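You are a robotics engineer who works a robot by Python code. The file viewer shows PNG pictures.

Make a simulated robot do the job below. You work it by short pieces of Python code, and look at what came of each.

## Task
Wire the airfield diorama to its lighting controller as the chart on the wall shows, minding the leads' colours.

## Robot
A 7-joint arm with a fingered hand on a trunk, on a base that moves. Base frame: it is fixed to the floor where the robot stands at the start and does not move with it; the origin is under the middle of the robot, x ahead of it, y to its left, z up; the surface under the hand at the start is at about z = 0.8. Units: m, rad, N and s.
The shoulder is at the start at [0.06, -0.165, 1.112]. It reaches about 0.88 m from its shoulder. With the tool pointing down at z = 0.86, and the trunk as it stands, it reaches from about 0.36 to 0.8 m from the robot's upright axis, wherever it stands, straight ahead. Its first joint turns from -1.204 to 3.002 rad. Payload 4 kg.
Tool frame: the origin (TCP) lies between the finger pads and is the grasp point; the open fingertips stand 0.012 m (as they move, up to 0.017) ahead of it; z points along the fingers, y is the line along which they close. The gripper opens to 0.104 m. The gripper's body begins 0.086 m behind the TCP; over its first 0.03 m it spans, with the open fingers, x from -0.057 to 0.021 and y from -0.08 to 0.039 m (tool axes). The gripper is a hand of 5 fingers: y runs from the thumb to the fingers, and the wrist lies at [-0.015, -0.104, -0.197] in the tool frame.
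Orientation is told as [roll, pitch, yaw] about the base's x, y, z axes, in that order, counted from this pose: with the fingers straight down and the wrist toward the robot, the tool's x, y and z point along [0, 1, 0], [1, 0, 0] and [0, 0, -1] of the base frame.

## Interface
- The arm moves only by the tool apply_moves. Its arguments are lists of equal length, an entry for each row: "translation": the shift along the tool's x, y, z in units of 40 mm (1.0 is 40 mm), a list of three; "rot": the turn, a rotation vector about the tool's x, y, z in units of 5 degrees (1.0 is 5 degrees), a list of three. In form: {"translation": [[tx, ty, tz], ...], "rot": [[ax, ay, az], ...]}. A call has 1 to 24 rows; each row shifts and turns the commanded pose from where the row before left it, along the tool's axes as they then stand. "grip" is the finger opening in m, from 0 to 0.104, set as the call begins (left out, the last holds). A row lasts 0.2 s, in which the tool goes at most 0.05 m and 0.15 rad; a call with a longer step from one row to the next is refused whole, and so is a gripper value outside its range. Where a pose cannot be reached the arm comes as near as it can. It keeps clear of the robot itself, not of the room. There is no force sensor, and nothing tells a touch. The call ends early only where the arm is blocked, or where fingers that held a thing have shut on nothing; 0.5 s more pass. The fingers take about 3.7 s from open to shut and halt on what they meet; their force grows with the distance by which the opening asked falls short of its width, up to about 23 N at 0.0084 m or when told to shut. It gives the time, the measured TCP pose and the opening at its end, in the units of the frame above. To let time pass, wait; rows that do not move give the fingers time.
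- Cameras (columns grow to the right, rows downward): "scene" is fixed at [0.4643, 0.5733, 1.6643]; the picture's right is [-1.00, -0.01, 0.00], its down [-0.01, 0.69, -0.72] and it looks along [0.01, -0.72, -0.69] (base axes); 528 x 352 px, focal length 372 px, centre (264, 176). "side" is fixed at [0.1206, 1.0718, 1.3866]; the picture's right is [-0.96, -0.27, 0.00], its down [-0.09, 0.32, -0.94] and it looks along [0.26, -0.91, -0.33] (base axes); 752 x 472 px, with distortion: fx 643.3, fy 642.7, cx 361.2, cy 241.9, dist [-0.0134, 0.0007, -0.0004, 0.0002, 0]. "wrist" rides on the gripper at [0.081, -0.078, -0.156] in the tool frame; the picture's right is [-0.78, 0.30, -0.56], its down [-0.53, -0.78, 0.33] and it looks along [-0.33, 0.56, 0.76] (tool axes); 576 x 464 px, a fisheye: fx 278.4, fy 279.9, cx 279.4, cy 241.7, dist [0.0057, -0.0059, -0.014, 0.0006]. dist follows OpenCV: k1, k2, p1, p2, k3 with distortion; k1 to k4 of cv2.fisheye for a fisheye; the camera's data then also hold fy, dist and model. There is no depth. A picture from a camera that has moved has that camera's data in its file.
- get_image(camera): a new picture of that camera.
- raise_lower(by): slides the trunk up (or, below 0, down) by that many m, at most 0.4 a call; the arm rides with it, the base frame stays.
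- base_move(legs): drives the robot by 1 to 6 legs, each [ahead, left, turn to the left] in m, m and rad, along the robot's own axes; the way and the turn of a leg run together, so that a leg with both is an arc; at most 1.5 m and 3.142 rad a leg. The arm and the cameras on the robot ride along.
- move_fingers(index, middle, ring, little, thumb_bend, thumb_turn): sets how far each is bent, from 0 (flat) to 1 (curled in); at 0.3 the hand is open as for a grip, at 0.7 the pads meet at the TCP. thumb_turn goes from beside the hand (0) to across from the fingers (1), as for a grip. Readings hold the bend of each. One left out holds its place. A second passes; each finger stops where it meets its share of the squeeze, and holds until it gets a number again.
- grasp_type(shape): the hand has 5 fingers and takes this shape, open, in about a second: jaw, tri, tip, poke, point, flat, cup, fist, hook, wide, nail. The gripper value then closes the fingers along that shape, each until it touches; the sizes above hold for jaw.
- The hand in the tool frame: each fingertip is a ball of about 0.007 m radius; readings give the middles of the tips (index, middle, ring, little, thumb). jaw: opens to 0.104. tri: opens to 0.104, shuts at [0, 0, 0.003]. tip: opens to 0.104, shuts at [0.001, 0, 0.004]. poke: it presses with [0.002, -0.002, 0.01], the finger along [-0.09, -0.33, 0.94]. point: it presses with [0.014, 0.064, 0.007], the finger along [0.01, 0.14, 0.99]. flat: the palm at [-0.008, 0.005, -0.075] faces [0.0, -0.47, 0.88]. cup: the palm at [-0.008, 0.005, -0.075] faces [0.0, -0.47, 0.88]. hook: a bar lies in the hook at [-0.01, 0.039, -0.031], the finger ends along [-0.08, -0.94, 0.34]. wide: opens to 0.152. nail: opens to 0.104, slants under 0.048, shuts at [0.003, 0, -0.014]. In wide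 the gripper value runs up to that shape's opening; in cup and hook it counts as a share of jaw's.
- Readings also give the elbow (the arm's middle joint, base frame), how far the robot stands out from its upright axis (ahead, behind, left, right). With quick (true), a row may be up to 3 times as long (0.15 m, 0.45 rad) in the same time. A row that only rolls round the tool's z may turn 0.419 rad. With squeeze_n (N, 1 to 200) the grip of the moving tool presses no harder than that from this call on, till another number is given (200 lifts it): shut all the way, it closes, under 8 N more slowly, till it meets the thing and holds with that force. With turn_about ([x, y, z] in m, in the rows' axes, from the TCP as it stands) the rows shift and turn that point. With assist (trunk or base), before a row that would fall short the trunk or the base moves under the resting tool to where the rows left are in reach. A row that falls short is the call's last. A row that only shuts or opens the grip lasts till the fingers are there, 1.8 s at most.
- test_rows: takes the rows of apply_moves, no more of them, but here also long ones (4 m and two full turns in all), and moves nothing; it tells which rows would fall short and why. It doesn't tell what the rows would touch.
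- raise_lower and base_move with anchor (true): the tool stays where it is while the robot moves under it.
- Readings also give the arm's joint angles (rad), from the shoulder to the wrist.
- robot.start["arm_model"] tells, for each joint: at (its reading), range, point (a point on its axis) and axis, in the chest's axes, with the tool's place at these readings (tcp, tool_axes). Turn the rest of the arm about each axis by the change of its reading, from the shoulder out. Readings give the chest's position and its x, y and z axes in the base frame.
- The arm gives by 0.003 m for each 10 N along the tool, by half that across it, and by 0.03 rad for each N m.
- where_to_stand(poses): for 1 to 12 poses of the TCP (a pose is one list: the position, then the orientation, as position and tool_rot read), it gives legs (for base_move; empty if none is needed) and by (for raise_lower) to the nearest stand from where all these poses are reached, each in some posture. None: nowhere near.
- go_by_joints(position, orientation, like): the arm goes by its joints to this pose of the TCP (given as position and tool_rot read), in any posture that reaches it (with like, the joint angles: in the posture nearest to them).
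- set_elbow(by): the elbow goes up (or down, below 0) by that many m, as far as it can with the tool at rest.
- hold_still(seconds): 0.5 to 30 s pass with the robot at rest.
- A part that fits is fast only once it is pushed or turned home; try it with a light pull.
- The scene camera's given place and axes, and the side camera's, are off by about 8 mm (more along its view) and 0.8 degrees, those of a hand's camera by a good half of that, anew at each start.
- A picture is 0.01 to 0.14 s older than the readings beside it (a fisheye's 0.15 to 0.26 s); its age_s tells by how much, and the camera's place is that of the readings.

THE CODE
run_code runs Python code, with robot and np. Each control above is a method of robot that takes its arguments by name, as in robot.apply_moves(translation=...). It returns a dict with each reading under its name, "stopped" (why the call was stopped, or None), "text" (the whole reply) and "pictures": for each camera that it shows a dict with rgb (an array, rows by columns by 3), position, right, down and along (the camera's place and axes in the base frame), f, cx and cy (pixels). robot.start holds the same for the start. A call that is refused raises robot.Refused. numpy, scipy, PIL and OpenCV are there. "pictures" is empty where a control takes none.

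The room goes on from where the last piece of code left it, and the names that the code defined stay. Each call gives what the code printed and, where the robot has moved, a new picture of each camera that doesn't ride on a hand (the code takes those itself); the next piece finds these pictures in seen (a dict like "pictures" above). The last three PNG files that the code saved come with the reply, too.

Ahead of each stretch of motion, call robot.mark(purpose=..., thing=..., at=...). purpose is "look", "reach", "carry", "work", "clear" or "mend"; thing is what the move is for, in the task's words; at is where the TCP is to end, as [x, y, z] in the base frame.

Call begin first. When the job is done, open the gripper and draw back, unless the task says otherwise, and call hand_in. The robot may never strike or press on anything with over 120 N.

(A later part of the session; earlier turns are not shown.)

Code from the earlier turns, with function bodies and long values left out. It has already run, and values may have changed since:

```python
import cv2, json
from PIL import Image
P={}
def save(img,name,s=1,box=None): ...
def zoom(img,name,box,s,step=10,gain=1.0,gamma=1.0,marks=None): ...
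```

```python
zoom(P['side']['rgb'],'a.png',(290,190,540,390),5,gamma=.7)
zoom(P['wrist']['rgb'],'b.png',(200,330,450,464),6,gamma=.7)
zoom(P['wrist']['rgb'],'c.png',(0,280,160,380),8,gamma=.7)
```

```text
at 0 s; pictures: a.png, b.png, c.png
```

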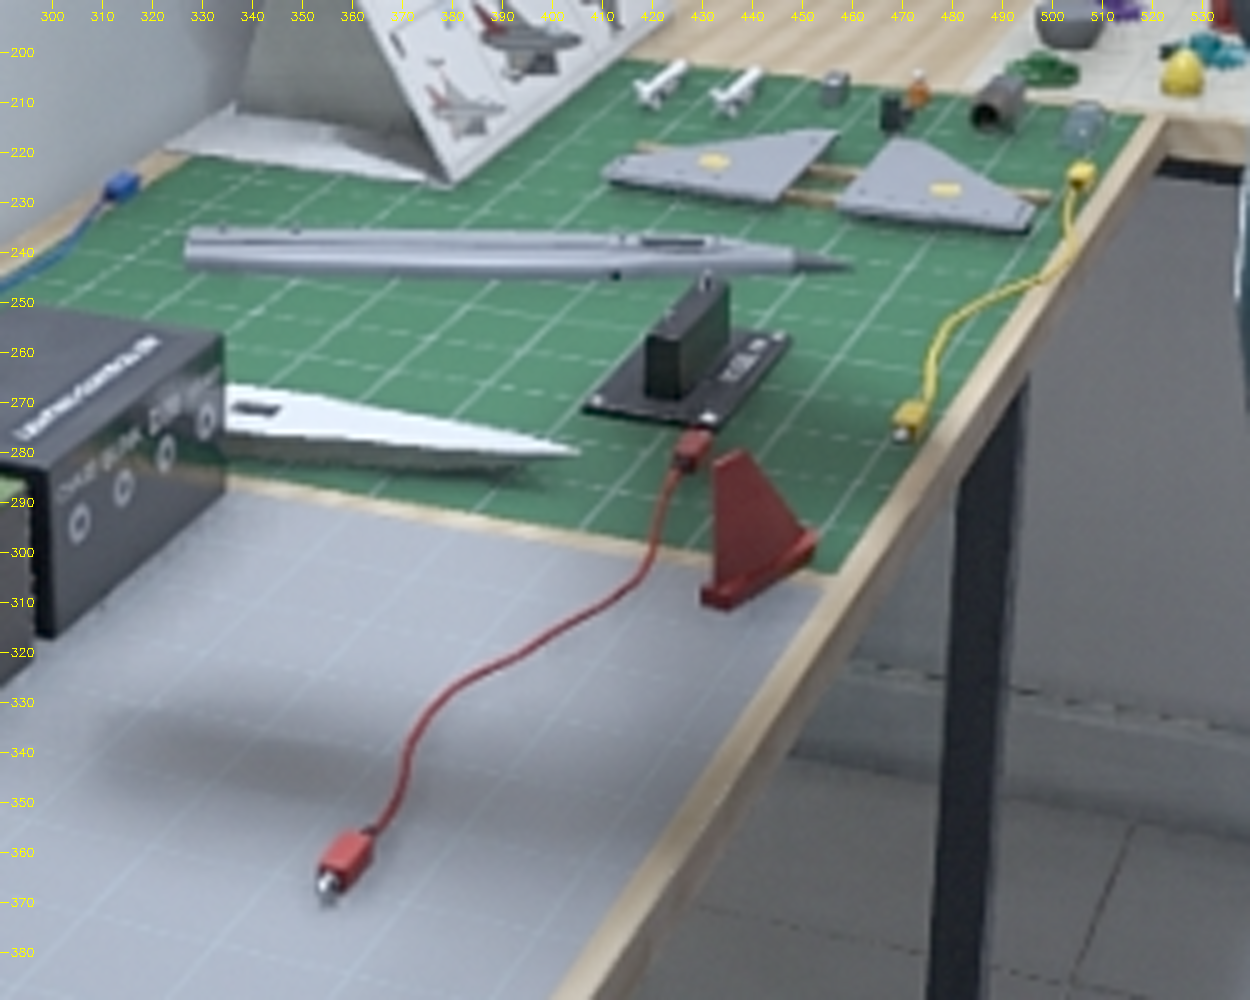

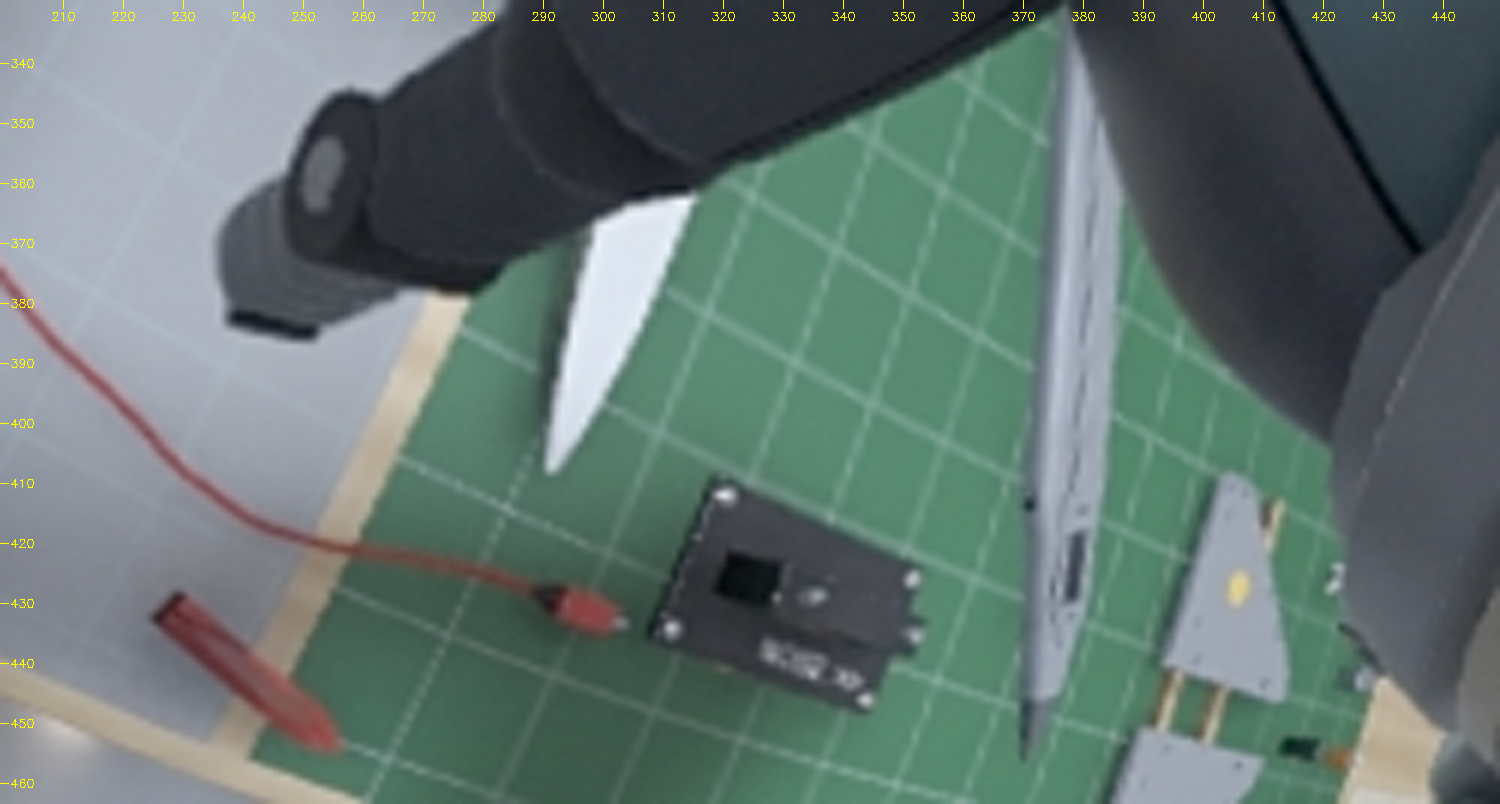

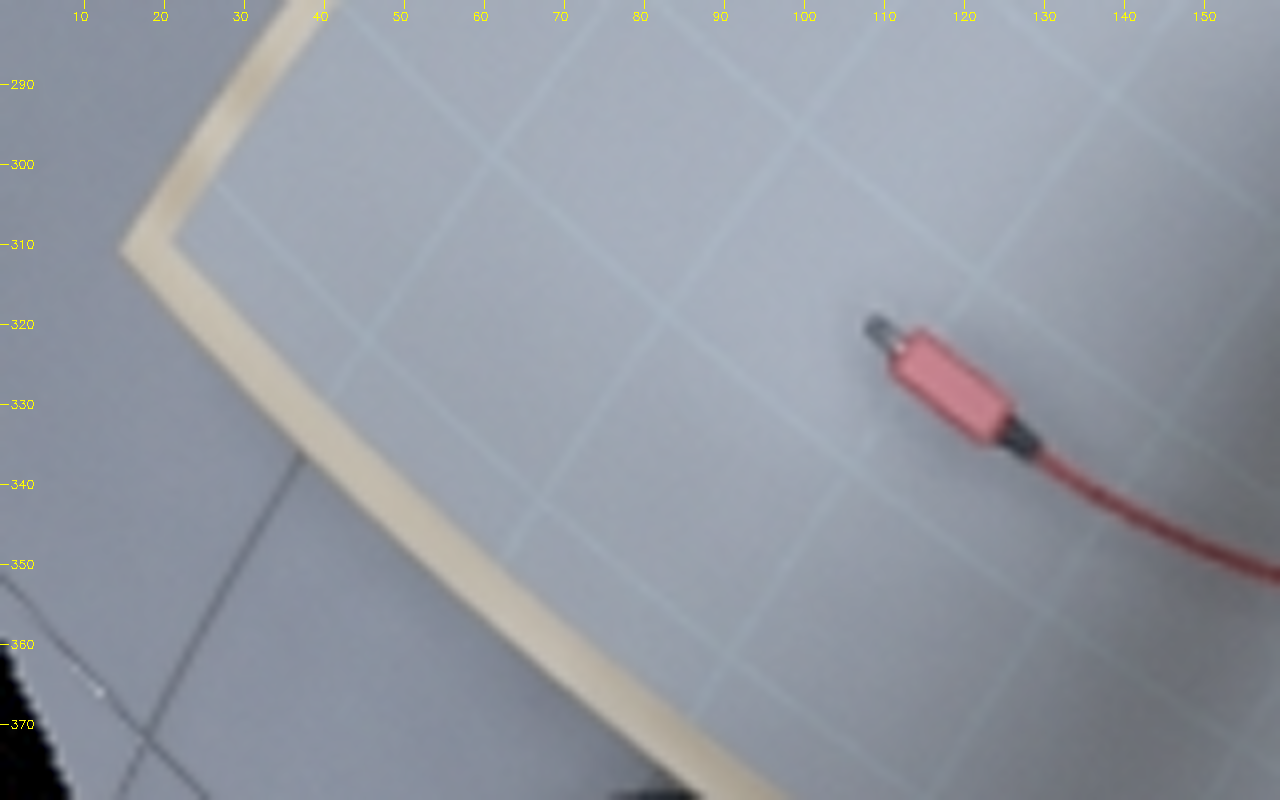

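```python
from scipy.spatial.transform import Rotation as Rot, Slerp
from scipy.optimize import least_squares
np.set_printoptions(precision=4,suppress=True,linewidth=160)
R0=np.array([[0,1,0],[1,0,0],[0,0,-1.]]).T
def Rof(rpy): return Rot.from_euler('xyz',rpy).as_matrix()@R0
def rpyof(R): return Rot.from_matrix(R@R0.T).as_euler('xyz')
def orth(M):
    u,s,vt=np.linalg.svd(M); return u@vt
def camR(p): return orth(np.array([p['right'],p['down'],p['along']]).T)
INTR={c:{k:P[c].get(k) for k in('f','fy','cx','cy','dist','model')} for c in P}
def projc(c,X):
    K=INTR[c];X=np.atleast_2d(X);fy=K['fy'] or K['f']
    if K['model']=='fisheye':
        r=np.hypot(X[:,0],X[:,1])+1e-12;th=np.arctan2(r,X[:,2]);k=K['dist']
        td=th*(1+k[0]*th**2+k[1]*th**4+k[2]*th**6+k[3]*th**8)
        x=X[:,0]/r*td;y=X[:,1]/r*td
    else:
        x=X[:,0]/X[:,2];y=X[:,1]/X[:,2]
        if K['dist'] is not None:
            k1,k2,p1,p2,k3=K['dist'];r2=x*x+y*y;f=1+k1*r2+k2*r2**2+k3*r2**3
            x,y=x*f+2*p1*x*y+p2*(r2+2*x*x),y*f+p1*(r2+2*y*y)+2*p2*x*y
    return np.c_[K['f']*x+K['cx'],fy*y+K['cy']]
def rayc(c,uv):
    K=INTR[c];fy=K['fy'] or K['f'];x=(uv[0]-K['cx'])/K['f'];y=(uv[1]-K['cy'])/fy
    if K['model']=='fisheye':
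        td=np.hypot(x,y)+1e-12;th=td;k=K['dist']
        for i in range(20): th=td/(1+k[0]*th**2+k[1]*th**4+k[2]*th**6+k[3]*th**8)
        return np.array([x/td*np.sin(th),y/td*np.sin(th),np.cos(th)])
    if K['dist'] is not None:
        x,y=cv2.undistortPoints(np.array([[[x,y]]]),np.eye(3),K['dist'])[0,0]
    v=np.array([x,y,1.]);return v/np.linalg.norm(v)
CORR={c:np.zeros(6) for c in P}   # correction in camera axes: shift, rotvec
V={}  # views
def addview(name,c,pic,rd=None):
    V[name]=dict(c=c,p=np.array(pic['position']),R=camR(pic),rgb=pic['rgb'])
    if rd is not None:
        V[name].update(tp=np.array(rd['position']),tR=Rof(rd['tool_rot']),tips=np.array(rd['fingertips']))
def pose(v,corr=None):
    v=V[v];d=(corr or CORR)[v['c']]
    return v['p']+v['R']@d[:3], v['R']@Rot.from_rotvec(d[3:]).as_matrix()
def proj(v,X,corr=None):
    p,R=pose(v,corr);return projc(V[v]['c'],(np.atleast_2d(X)-p)@R)
def ray(v,uv):
    p,R=pose(v);return p,R@rayc(V[v]['c'],uv)
def onz(v,uv,z):
    p,d=ray(v,uv);return p+d*(z-p[2])/d[2]
def tri(obs):
    A=np.zeros((3,3));b=np.zeros(3)
    for v,uv in obs.items():
        p,d=ray(v,uv);M=np.eye(3)-np.outer(d,d);A+=M;b+=M@p
    return np.linalg.solve(A,b)
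addview('scene','scene',P['scene']);addview('side','side',P['side']);addview('w0','wrist',P['wrist'],robot.start)
OBS={}
def add(v,x0,y0,s,**k):
    for n,(X,Y) in k.items(): OBS.setdefault(n,{})[v]=np.array([x0+X/s-.5,y0+Y/s-.5])
add('scene',80,205,6,DTF_L=(667,763),DTB_L=(83,677),DBF_L=(686,850),DTF_R=(831,187),A1=(264,675),A2=(414,696),A3=(545,346),A4=(411,328),d1=(559,682),d2=(585,603),d3=(610,528),d4=(633,457),d5=(656,389),d6=(677,324),d7=(697,263),d8=(716,205),beacon=(378,99),CTF_L=(838,153),CTB_L=(604,123),CBF_L=(845,254))
add('scene',130,110,6,CTB_R=(399,447),CTF_R=(612,462),nose=(906,486),S1=(882,387),S3=(997,265))
add('side',90,235,6,DTF_L=(778,660),DTB_L=(159,521),DBF_L=(795,906),DTF_R=(1232,313),A1=(358,542),A2=(513,578),A3=(815,375),A4=(668,348),d1=(686,591),d2=(752,545),d3=(813,501),d4=(872,459),d5=(930,418),d6=(982,379),d7=(1035,343),d8=(1084,309),beacon=(699,55))
add('side',210,240,8,CTF_L=(718,350),CTB_L=(354,287),CBF_L=(728,622),CTF_R=(998,134),CTB_R=(660,84),DBF_R=(693,655),RUNWAY=(221,877),HANGAR=(417,720),TOWER=(590,579),CHASE=(766,437),BLINK=(837,380),DIM=(905,326),STEADY=(969,272))
add('side',290,190,5,nose=(581,452),S1=(598,401),S2=(709,417),S3=(779,337),gnose=(853,266),emb=(713,161))
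add('side',90,110,3,tcorner=(872,968),mcorner=(855,948))
add('w0',110,100,6,DTF_L=(70,455),DTB_L=(519,100),DBF_L=(52,585),A1=(425,200),A2=(312,289),A3=(673,600),A4=(765,492),d1=(231,407),d2=(307,475),d3=(386,542),d4=(466,610),d5=(547,680),d6=(629,750),d7=(712,817),d8=(794,885),beacon=(1043,441))
add('w0',110,160,6,DTF_R=(768,683),DBF_R=(665,736),CTF_L=(817,718),CTB_L=(970,457),CBF_L=(713,769),RUNWAY=(175,262),HANGAR=(377,435),TOWER=(588,608),CHASE=(822,790),BLINK=(921,864),DIM=(1016,934))
add('w0',200,330,6,nose=(550,474),S1=(724,495),S2=(672,628),S3=(866,700),gnose=(1024,760),emb=(1238,588))
add('w0',0,280,8,tcorner=(119,250),mcorner=(172,240))
LM={}
def bundle(verbose=True):
    names=[n for n in OBS if len(OBS[n])>=2]
    X0=np.array([tri(OBS[n]) for n in names]);cs=['scene','side','wrist']
    sig={'scene':np.r_[.005,.005,.009,[.008]*3],'side':np.r_[.005,.005,.009,[.008]*3],'wrist':np.r_[.003,.003,.004,[.005]*3]}
    def f(x):
        corr={c:x[6*i:6*i+6] for i,c in enumerate(cs)};X=x[18:].reshape(-1,3)
        r=[corr[c]/sig[c] for c in cs]
        for v in V:
            idx=[i for i,n in enumerate(names) if v in OBS[n]]
            if idx: r.append(((proj(v,X[idx],corr)-np.array([OBS[names[i]][v] for i in idx]))/.4).ravel())
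        return np.concatenate(r)
    s=least_squares(f,np.r_[np.concatenate([CORR[c] for c in cs]),X0.ravel()],loss='soft_l1',f_scale=2,x_scale=.001)
    for i,c in enumerate(cs): CORR[c]=s.x[6*i:6*i+6]
    for n,X in zip(names,s.x[18:].reshape(-1,3)):
        LM[n]=X
        if verbose: print(n,X,{v:round(float(np.linalg.norm(proj(v,X)[0]-uv)),1) for v,uv in OBS[n].items()})
    print(CORR)
bundle()
```

```text
DTF_L [0.6053 0.2315 0.8817] {'scene': 0.2, 'side': 0.1, 'w0': 0.2}
DTB_L [0.8205 0.2042 0.8835] {'scene': 0.1, 'side': 0.1, 'w0': 0.2}
DBF_L [0.607  0.2312 0.8041] {'scene': 0.3, 'side': 0.1, 'w0': 0.1}
DTF_R [ 0.5727 -0.0249  0.8811] {'scene': 0.4, 'side': 0.2, 'w0': 0.2}
A1 [0.7551 0.2025 0.8842] {'scene': 0.2, 'side': 0.3, 'w0': 0.2}
A2 [0.6997 0.2095 0.8833] {'scene': 0.1, 'side': 0.0, 'w0': 0.1}
A3 [0.6805 0.061  0.8836] {'scene': 0.1, 'side': 0.2, 'w0': 0.2}
A4 [0.7369 0.0536 0.8837] {'scene': 0.0, 'side': 0.1, 'w0': 0.1}
d1 [0.6482 0.2035 0.8829] {'scene': 0.1, 'side': 0.0, 'w0': 0.1}
d2 [0.6441 0.1725 0.8827] {'scene': 0.2, 'side': 0.1, 'w0': 0.2}
d3 [0.6402 0.1418 0.8828] {'scene': 0.0, 'side': 0.1, 'w0': 0.1}
d4 [0.6362 0.1113 0.8829] {'scene': 0.1, 'side': 0.0, 'w0': 0.1}
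d5 [0.6317 0.0805 0.8833] {'scene': 0.1, 'side': 0.0, 'w0': 0.1}
d6 [0.6279 0.0497 0.8833] {'scene': 0.1, 'side': 0.3, 'w0': 0.3}
d7 [0.624  0.0188 0.8833] {'scene': 0.1, 'side': 0.0, 'w0': 0.0}
d8 [ 0.6203 -0.0124  0.8826] {'scene': 0.0, 'side': 0.0, 'w0': 0.0}
beacon [ 0.7471 -0.0003  0.9648] {'scene': 0.1, 'side': 0.1, 'w0': 0.1}
CTF_L [ 0.5708 -0.0426  0.8818] {'scene': 0.2, 'side': 0.2, 'w0': 0.3}
CTB_L [ 0.6762 -0.0558  0.8829] {'scene': 0.2, 'side': 0.3, 'w0': 0.2}
CBF_L [ 0.5718 -0.043   0.8059] {'scene': 0.1, 'side': 0.2, 'w0': 0.2}
CTB_R [ 0.6546 -0.2143  0.8841] {'scene': 0.4, 'side': 0.3}
CTF_R [ 0.5498 -0.2074  0.8815] {'scene': 0.3, 'side': 0.3}
nose [ 0.3975 -0.2563  0.8201] {'scene': 0.2, 'side': 0.1, 'w0': 0.1}
S1 [ 0.4084 -0.3454  0.8094] {'scene': 0.2, 'side': 0.1, 'w0': 0.1}
S3 [ 0.3376 -0.4556  0.8089] {'scene': 0.1, 'side': 0.0, 'w0': 0.1}
DBF_R [ 0.5736 -0.0238  0.8053] {'side': 0.1, 'w0': 0.1}
RUNWAY [0.5991 0.183  0.8481] {'side': 0.2, 'w0': 0.2}
HANGAR [0.5889 0.1041 0.8481] {'side': 0.0, 'w0': 0.0}
TOWER [0.5788 0.0248 0.8481] {'side': 0.1, 'w0': 0.1}
CHASE [ 0.5671 -0.0645  0.8486] {'side': 0.1, 'w0': 0.0}
BLINK [ 0.5621 -0.1043  0.8484] {'side': 0.0, 'w0': 0.0}
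DIM [ 0.5571 -0.1443  0.8481] {'side': 0.0, 'w0': 0.0}
S2 [ 0.3534 -0.3404  0.8088] {'side': 0.0, 'w0': 0.0}
gnose [ 0.3163 -0.5788  0.8069] {'side': 0.0, 'w0': 0.0}
emb [ 0.4169 -0.7181  0.8161] {'side': 0.1, 'w0': 0.1}
tcorner [0.3213 0.2827 0.8007] {'side': 0.3, 'w0': 0.3}
mcorner [0.3324 0.2713 0.8026] {'side': 0.1, 'w0': 0.1}
{'scene': array([ 0.0028,  0.0024, -0.009 ,  0.006 ,  0.0169, -0.0101]), 'side': array([-0.0005,  0.0002,  0.0051,  0.0025, -0.0022,  0.0098]), 'wrist': array([ 0.001 , -0.0002,  0.0008,  0.0021, -0.0029,  0.0025])}
at 0 s; pictures: none, as the robot has not moved
```

```python
def zp(x0,y0,s,X,Y): return np.array([x0+X/s-.5,y0+Y/s-.5])
print('red A', tri({'scene':zp(80,205,6,1211,545),'side':zp(290,190,5,346,860),'w0':zp(0,280,8,952,388)}))
print('red A tip', tri({'scene':zp(80,205,6,1206,596),'side':zp(290,190,5,325,893),'w0':zp(0,280,8,871,320)}))
print('red A boot', tri({'scene':zp(80,205,6,1217,498),'side':zp(290,190,5,375,829),'w0':zp(0,280,8,1038,452)}))
print('red B', tri({'side':zp(290,190,5,693,448),'w0':zp(200,330,6,586,611)}))
print('red B tip', onz('w0',zp(200,330,6,628,624),.812), onz('w0',zp(200,330,6,535,594),.812))
print('yel A', tri({'scene':zp(130,110,6,1142,372),'side':zp(290,190,5,909,417)}))
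print('yel A tip', tri({'scene':zp(130,110,6,1143,400),'side':zp(290,190,5,902,435)}))
print('yel B', onz('side',zp(290,190,5,1081,176),.812))
print('blue A', onz('scene',zp(130,110,6,141,562),.812),onz('scene',zp(130,110,6,128,590),.812),onz('scene',zp(130,110,6,158,535),.812))
print('blue B', tri({'scene':zp(130,110,6,361,107),'side':zp(290,190,5,122,186)}))
def topview(v,name,xr=(.25,.9),yr=(-.95,.35),z=.807,res=.001):
    ys=np.arange(yr[1],yr[0],-res);xs=np.arange(xr[1],xr[0],-res)
    Y,X=np.meshgrid(ys,xs);uv=proj(v,np.c_[X.ravel(),Y.ravel(),np.full(X.size,z)]).astype(np.float32)
    im=cv2.remap(np.ascontiguousarray(V[v]['rgb']),uv[:,0].reshape(X.shape),uv[:,1].reshape(X.shape),cv2.INTER_CUBIC)
    im=(255*(im/255.)**.75).astype(np.uint8)
    st=.1 if res>=.0007 else (.02 if res>.00015 else .01)
    for y in np.arange(np.ceil(yr[0]/st)*st,yr[1],st):
        u=int(round((yr[1]-y)/res));cv2.line(im,(u,0),(u,10),(255,255,0),1);cv2.putText(im,'%.2f'%y,(u-15,22),0,.4,(255,255,0),1)
    for x in np.arange(np.ceil(xr[0]/st)*st,xr[1],st):
        u=int(round((xr[1]-x)/res));cv2.line(im,(0,u),(10,u),(255,255,0),1);cv2.putText(im,'%.2f'%x,(12,u+4),0,.4,(255,255,0),1)
    if name: Image.fromarray(im).save(name)
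    return im
topview('scene','a.png');topview('side','b.png');topview('w0','c.png');
```

```text
red A [0.4049 0.104  0.809 ]
red A tip [0.4074 0.1256 0.8073]
red A boot [0.4015 0.0821 0.8097]
red B [ 0.353  -0.2974  0.8103]
red B tip [ 0.3516 -0.3165  0.812 ] [ 0.3546 -0.2723  0.812 ]
yel A [ 0.2606 -0.3586  0.8112]
yel A tip [ 0.2617 -0.3365  0.8104]
yel B [ 0.2078 -0.7534  0.812 ]
blue A [ 0.7942 -0.1986  0.812 ] [ 0.7964 -0.1792  0.812 ] [ 0.7896 -0.2178  0.812 ]
blue B [ 0.7412 -0.5976  0.8129]
at 0 s; pictures: a.png, b.png, c.png
```

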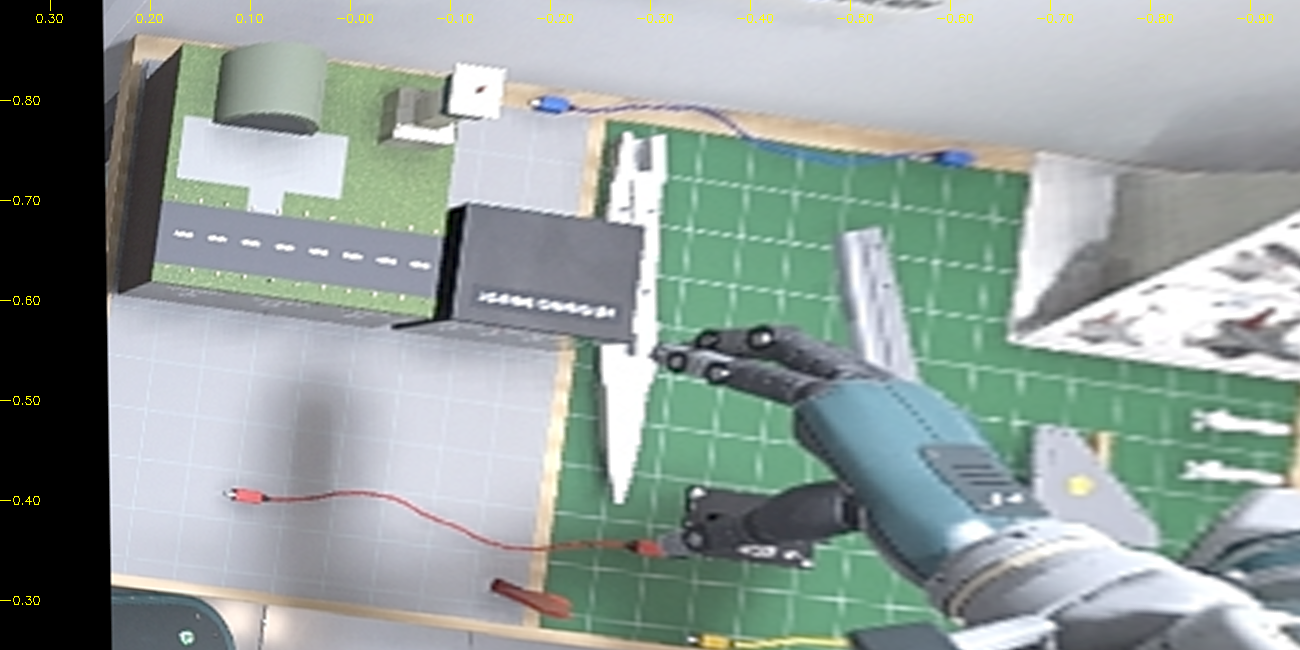

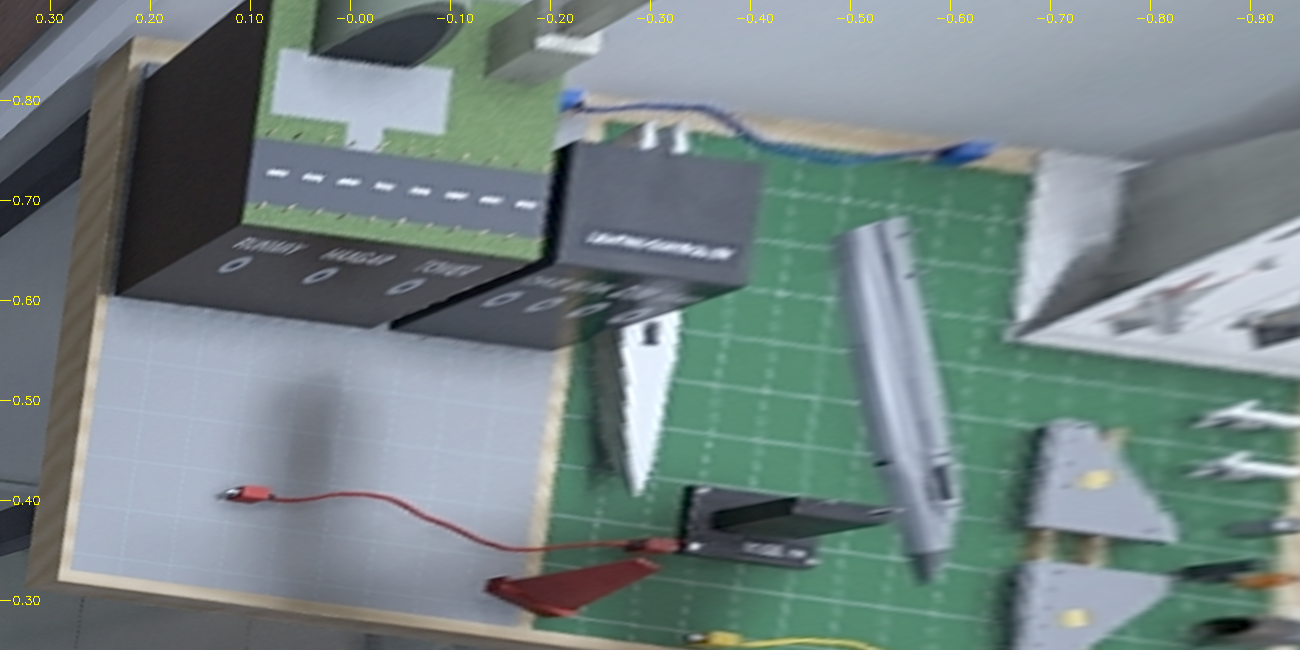

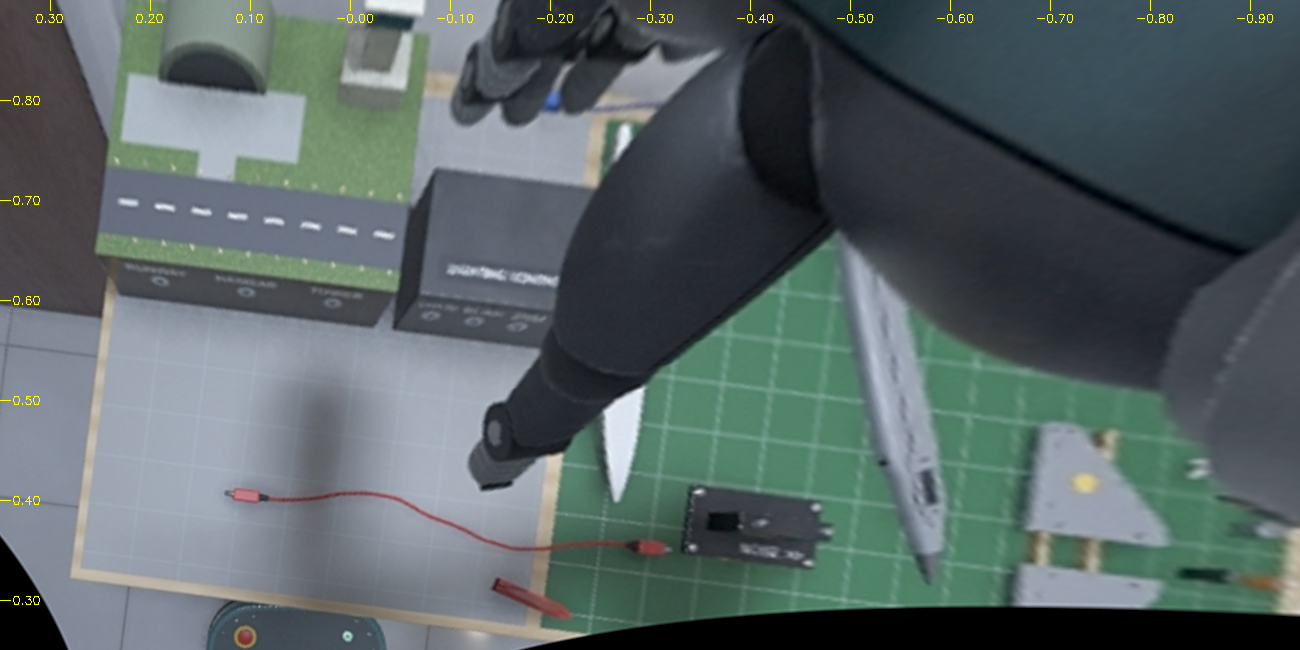

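```python
AM=robot.start['arm_model']
def fk(q):
    R=np.eye(3);t=np.zeros(3);pts=[]
    for i in range(7):
        a=np.array(AM['axis'][i]);a/=np.linalg.norm(a);p=np.array(AM['point'][i])
        pts.append(R@p+t)
        Ri=Rot.from_rotvec(a*(q[i]-AM['at'][i])).as_matrix()
        t=t+R@(p-Ri@p);R=R@Ri
    return R@np.array(AM['tcp'])+t,R@orth(np.array(AM['tool_axes']).T),np.array(pts)
last=robot.start
def cur(): return np.array(last['position']),Rof(last['tool_rot'])
def Rg(head,alpha=0,roll=0):
    # plug heading (deg, base), lean alpha (fingers forward), roll about the plug axis
    h=np.radians(head);d=np.array([np.cos(h),np.sin(h),0]);z=np.array([0,0,-1.]);a=np.radians(alpha)
    x=np.cos(a)*d-np.sin(a)*z;zz=np.sin(a)*d+np.cos(a)*z
    return Rot.from_rotvec(d*np.radians(roll)).as_matrix()@np.array([x,np.cross(zz,x),zz]).T
def torows(poses,start=None):
    p,R=start or cur();T=[];W=[]
    for p2,R2 in poses:
        T.append((R.T@(np.array(p2)-p)/.04).tolist());W.append((Rot.from_matrix(R.T@R2).as_rotvec()/np.radians(5)).tolist());p,R=np.array(p2),R2
    return T,W
def test(poses):
    T,W=torows(poses)
    try: print(robot.test_rows(translation=T,rot=W)['text'])
    except robot.Refused as e: print('refused',e)
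S=np.array([LM[n] for n in['RUNWAY','HANGAR','TOWER','CHASE','BLINK','DIM']])
u=S[0]-S[-1];u[2]=0;u/=np.linalg.norm(u);N=np.array([u[1],-u[0],0]);HN=np.degrees(np.arctan2(N[1],N[0]));print(u,N,HN,S@N,S@u)
# chart corners -> wall
for a,b in [((138,352),(255,120)),((325,103),(478,53)),((215,561),(279,366))]:
    X=tri({'scene':zp(60,60,4,*a),'side':zp(90,110,3,*b)});print('chart',X,X@N)
print('blueA n',np.array([.7942,-.1986,0])@N,'blueB n',np.array([.7412,-.5976,0])@N,'dio back',LM['DTB_L']@N,'table front',LM['tcorner']@N, 'table back',onz('scene',zp(80,205,6,17,797),.803)@N)
for al in (0,20):
    print('--- alpha',al)
    test([([.405,.104,.88],Rg(82.6,al)),([.405,.104,.815],Rg(82.6,al)),([.45,.06,.88],Rg(40,al)),([.53,.03,.85],Rg(HN,al)),([.565,.026,.85],Rg(HN,al)),([.5,0,.95],Rg(HN,al)),([.37,-.27,.92],Rg(-110,al)),([.37,-.27,.815],Rg(-110,al)),([.45,-.15,.88],Rg(-50,al)),([.55,-.1,.85],Rg(HN,al))])
```

```text
[0.1274 0.9918 0.    ] [ 0.9918 -0.1274  0.    ] -7.321139754581022 [0.5709 0.5708 0.5709 0.5707 0.5708 0.5709] [ 0.2578  0.1783  0.0984  0.0083 -0.0318 -0.0722]
chart [ 0.8381 -0.069   1.1358] 0.8400620468706609
chart [ 0.7998 -0.3389  1.1397] 0.8364842927694448
chart [ 0.8422 -0.0735  0.9591] 0.8447489143386739
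blueA n 0.8130329900996769 blueB n 0.811309869435584 dio back 0.787822570105604 table front 0.28265498713306897 table back 0.8318240557328237
--- alpha 0
every row is in reach
fingertips at the last pose, as now bent (base frame): [[0.548, -0.158, 0.848], [0.531, -0.157, 0.847], [0.514, -0.154, 0.851], [0.499, -0.151, 0.87], [0.557, -0.041, 0.849]]
--- alpha 20
every row is in reach
fingertips at the last pose, as now bent (base frame): [[0.548, -0.158, 0.85], [0.533, -0.157, 0.844], [0.515, -0.155, 0.842], [0.495, -0.15, 0.854], [0.557, -0.041, 0.849]]
at 0 s; pictures: scene, side
```

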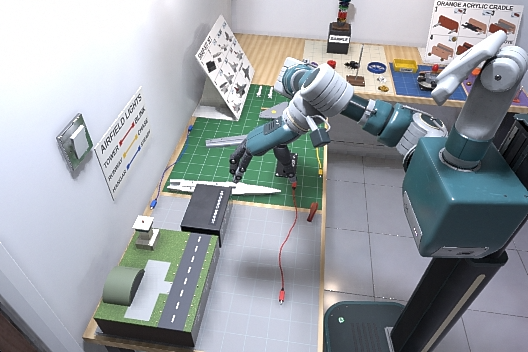

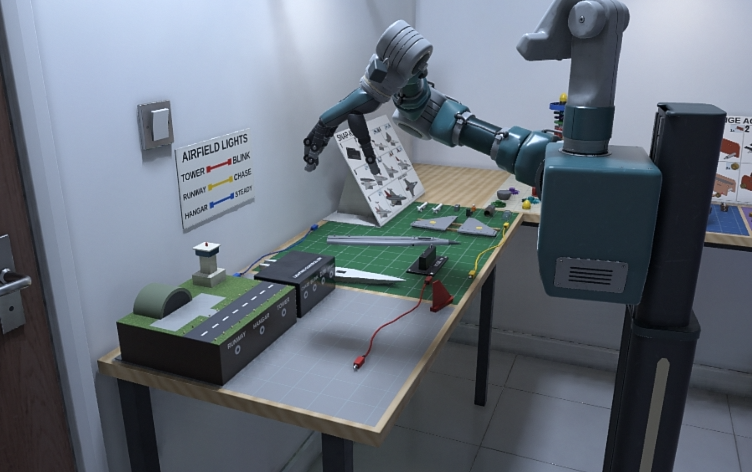

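```python
from scipy.interpolate import PchipInterpolator, CubicSpline
from scipy.spatial.transform import RotationSpline
def show(r):
    print('t',r['t'],'pos',r['position'],'rot',r['tool_rot'],'grip',r['grip_width'],'stopped',r['stopped']);print(' q',r['joint angles'],'elbow',r['elbow'],'chest',r['chest position']);print(' bend',r['bend'],'tips',r['fingertips'])
def plan(wps,v=.03,w=.1,n=None,start=None,ease=True):
    p0,Rs=start or cur();ps=np.array([p0]+[np.array(a,float) for a,b in wps]);Rl=[Rs]+[b for a,b in wps]
    seg=[max(np.linalg.norm(ps[i+1]-ps[i])/v,Rot.from_matrix(Rl[i].T@Rl[i+1]).magnitude()/w,1e-3) for i in range(len(wps))]
    s=np.r_[0,np.cumsum(seg)]
    n=n or int(min(24,max(1,np.ceil(s[-1]*1.2))))
    f=PchipInterpolator(s,ps);sl=Slerp(s,Rot.from_matrix(Rl))
    wt=np.ones(n)
    if ease and n>=4:
        wt[0]=wt[-1]=.4
        if n>=7: wt[0]=wt[-1]=.3;wt[1]=wt[-2]=.7
    t=np.minimum(np.cumsum(wt)/wt.sum()*s[-1],s[-1])
    return [(f(x),sl(x).as_matrix()) for x in t]
def go(wps,v=.03,w=.1,n=None,check=True,**k):
    global last
    ps=plan(wps,v,w,n);T,W=torows(ps)
    if check:
        tx=robot.test_rows(translation=T,rot=W)['text']
        if not tx.startswith('every row'): print('NOT MOVED',tx);return None
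    last=robot.apply_moves(translation=T,rot=W,**k);show(last)
    p,R=cur();print(' rows',len(T),'err mm',(p-ps[-1][0])*1e3,'deg',np.degrees(Rot.from_matrix(R@ps[-1][1].T).as_rotvec()))
    return last
def snap(name,cams=('wrist',)):
    for c in cams:
        r=robot.get_image(camera=c);addview(name if c=='wrist' else name+'_'+c,c,r['pictures'][c],r if 'position' in r else last)
robot.mark(purpose='reach',thing='red lead, first plug',at=[.405,.103,.815])
last=robot.grasp_type(shape='tip');show(last)
AL=22
go([([.4047,.102,.865],Rg(82.5,AL))],v=.04,grip=.032)
snap('w1',('wrist','scene','side'))
zoom(V['w1']['rgb'],'a.png',(0,0,576,464),2,step=50,gamma=.7)
```

```text
t 0.9 pos [0.4523, 0.0203, 1.1374] rot [0.002, 0.002, 0.0] grip 0.1034 stopped None
 q [1.812, 0.4, -1.089, 1.958, -1.822, 1.99, -1.726] elbow [0.3693, -0.2798, 1.1971] chest [0.0039, -0.0029, 1.1123]
 bend [0.31, 0.9, 0.92, 0.92, 0.3, 0.97] tips [[0.0001, 0.0588, 0.0027], [-0.0094, -0.0029, -0.0416], [-0.0246, -0.0079, -0.0502], [-0.0361, -0.0088, -0.0563], [0.0001, -0.0585, 0.0017]]
t 4.0 pos [0.4038, 0.1024, 0.8669] rot [0.382, -0.005, -0.128] grip 0.0305 stopped None
 q [1.4, 0.394, -1.674, 2.304, -2.543, 1.571, -0.96] elbow [0.3772, -0.2759, 1.0557] chest [0.0013, -0.0013, 1.1131]
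 bend [0.57, 0.93, 0.95, 0.96, 0.58, 1.0] tips [[-0.0006, 0.0228, 0.0046], [-0.0094, -0.0037, -0.0477], [-0.0252, -0.0074, -0.055], [-0.0358, -0.0085, -0.0605], [-0.0002, -0.0239, 0.0038]]
 rows 9 err mm [-0.9  0.4  1.9] deg [-0.149  -0.2695  0.1659]
at 4 s; pictures: scene, side, a.png
```

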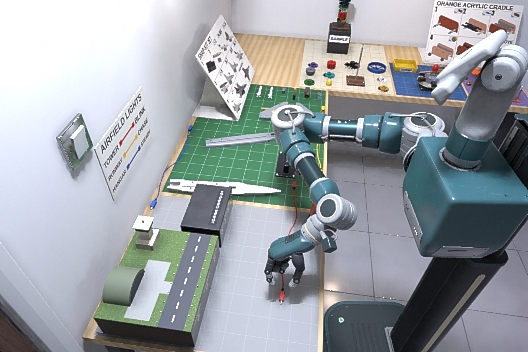

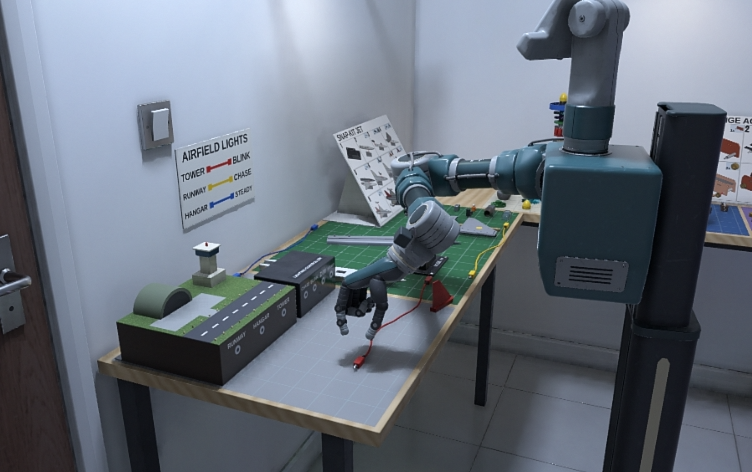

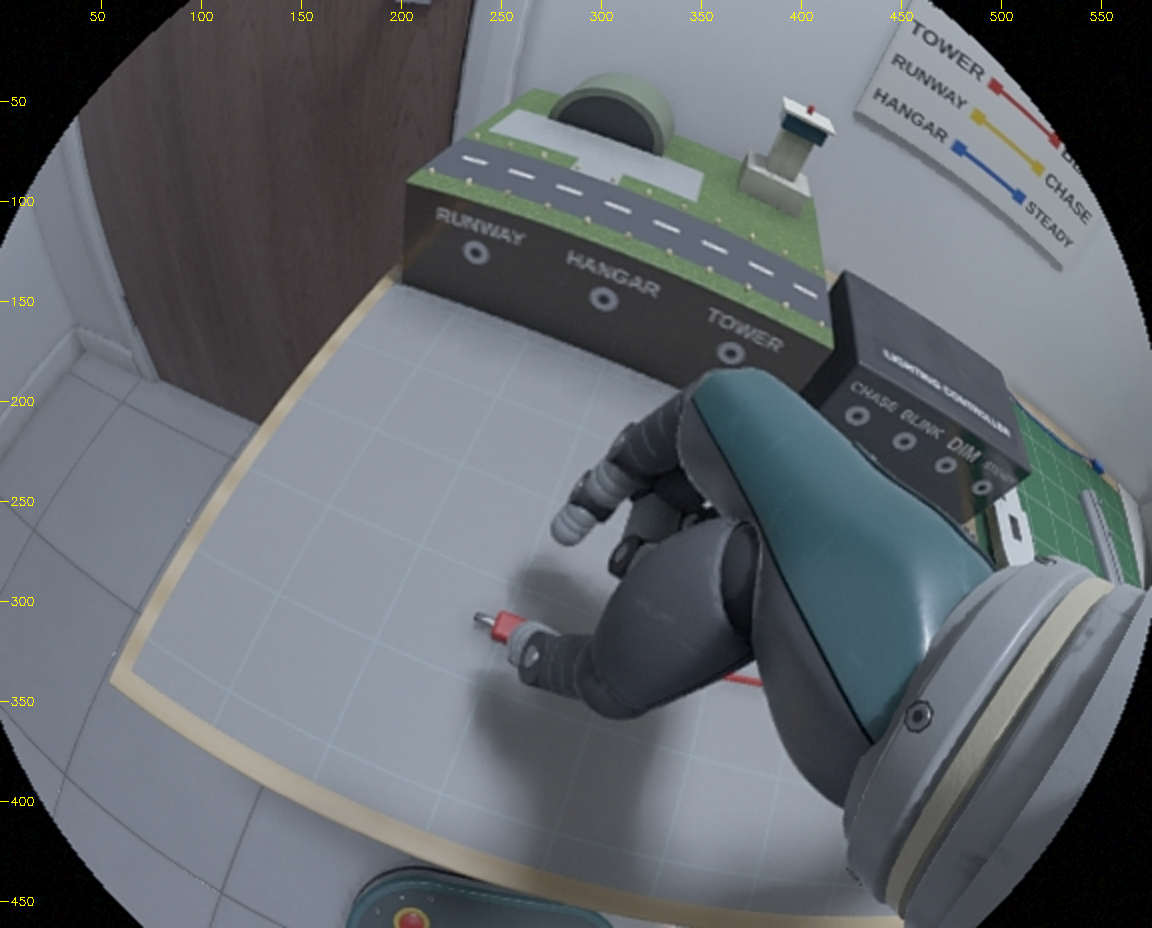

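```python
zoom(V['w1']['rgb'],'a.png',(190,40,430,200),6,gamma=.7)
zoom(V['w1']['rgb'],'b.png',(390,120,530,270),8,gamma=.7)
p,R=cur()
zoom(V['w1']['rgb'],'c.png',(225,235,325,350),10,gamma=.7,marks=proj('w1',p+V['w1']['tips'][[0,4]]@R.T))
for n in LM: print(n,proj('w1',LM[n])[0].round(1),end='; ')
```

```text
DTF_L [203.1  90. ]; DTB_L [266.5  43.3]; DBF_L [201.1 140.6]; DTF_R [415.7 174.3]; A1 [258.6  53.6]; A2 [244.2  64.5]; A3 [347.3 100.3]; A4 [351.2  86.1]; d1 [237.3  79.3]; d2 [260.5  86.4]; d3 [284.2  94.1]; d4 [308.3 102.8]; d5 [332.6 112.3]; d6 [356.5 122.6]; d7 [379.6 133.4]; d8 [401.6 144.8]; beacon [404.5  54.2]; CTF_L [428.3 180.6]; CTB_L [421.2 133.9]; CBF_L [395.8 218. ]; CTB_R [497.7 183.5]; CTF_R [514.7 235.9]; nose [517.6 358. ]; S1 [535.2 353.8]; S3 [554.7 387.9]; DBF_R [383.3 212.8]; RUNWAY [237.9 125.2]; HANGAR [301.4 148.4]; TOWER [364.8 175.4]; CHASE [427.5 206.3]; BLINK [451.  219.2]; DIM [471.7 231.4]; S2 [534.4 385.6]; gnose [567.8 390.8]; emb [582.4 348.1]; tcorner [ 54.6 339.5]; mcorner [ 66.3 333. ];
at 4 s; pictures: a.png, b.png, c.png
```

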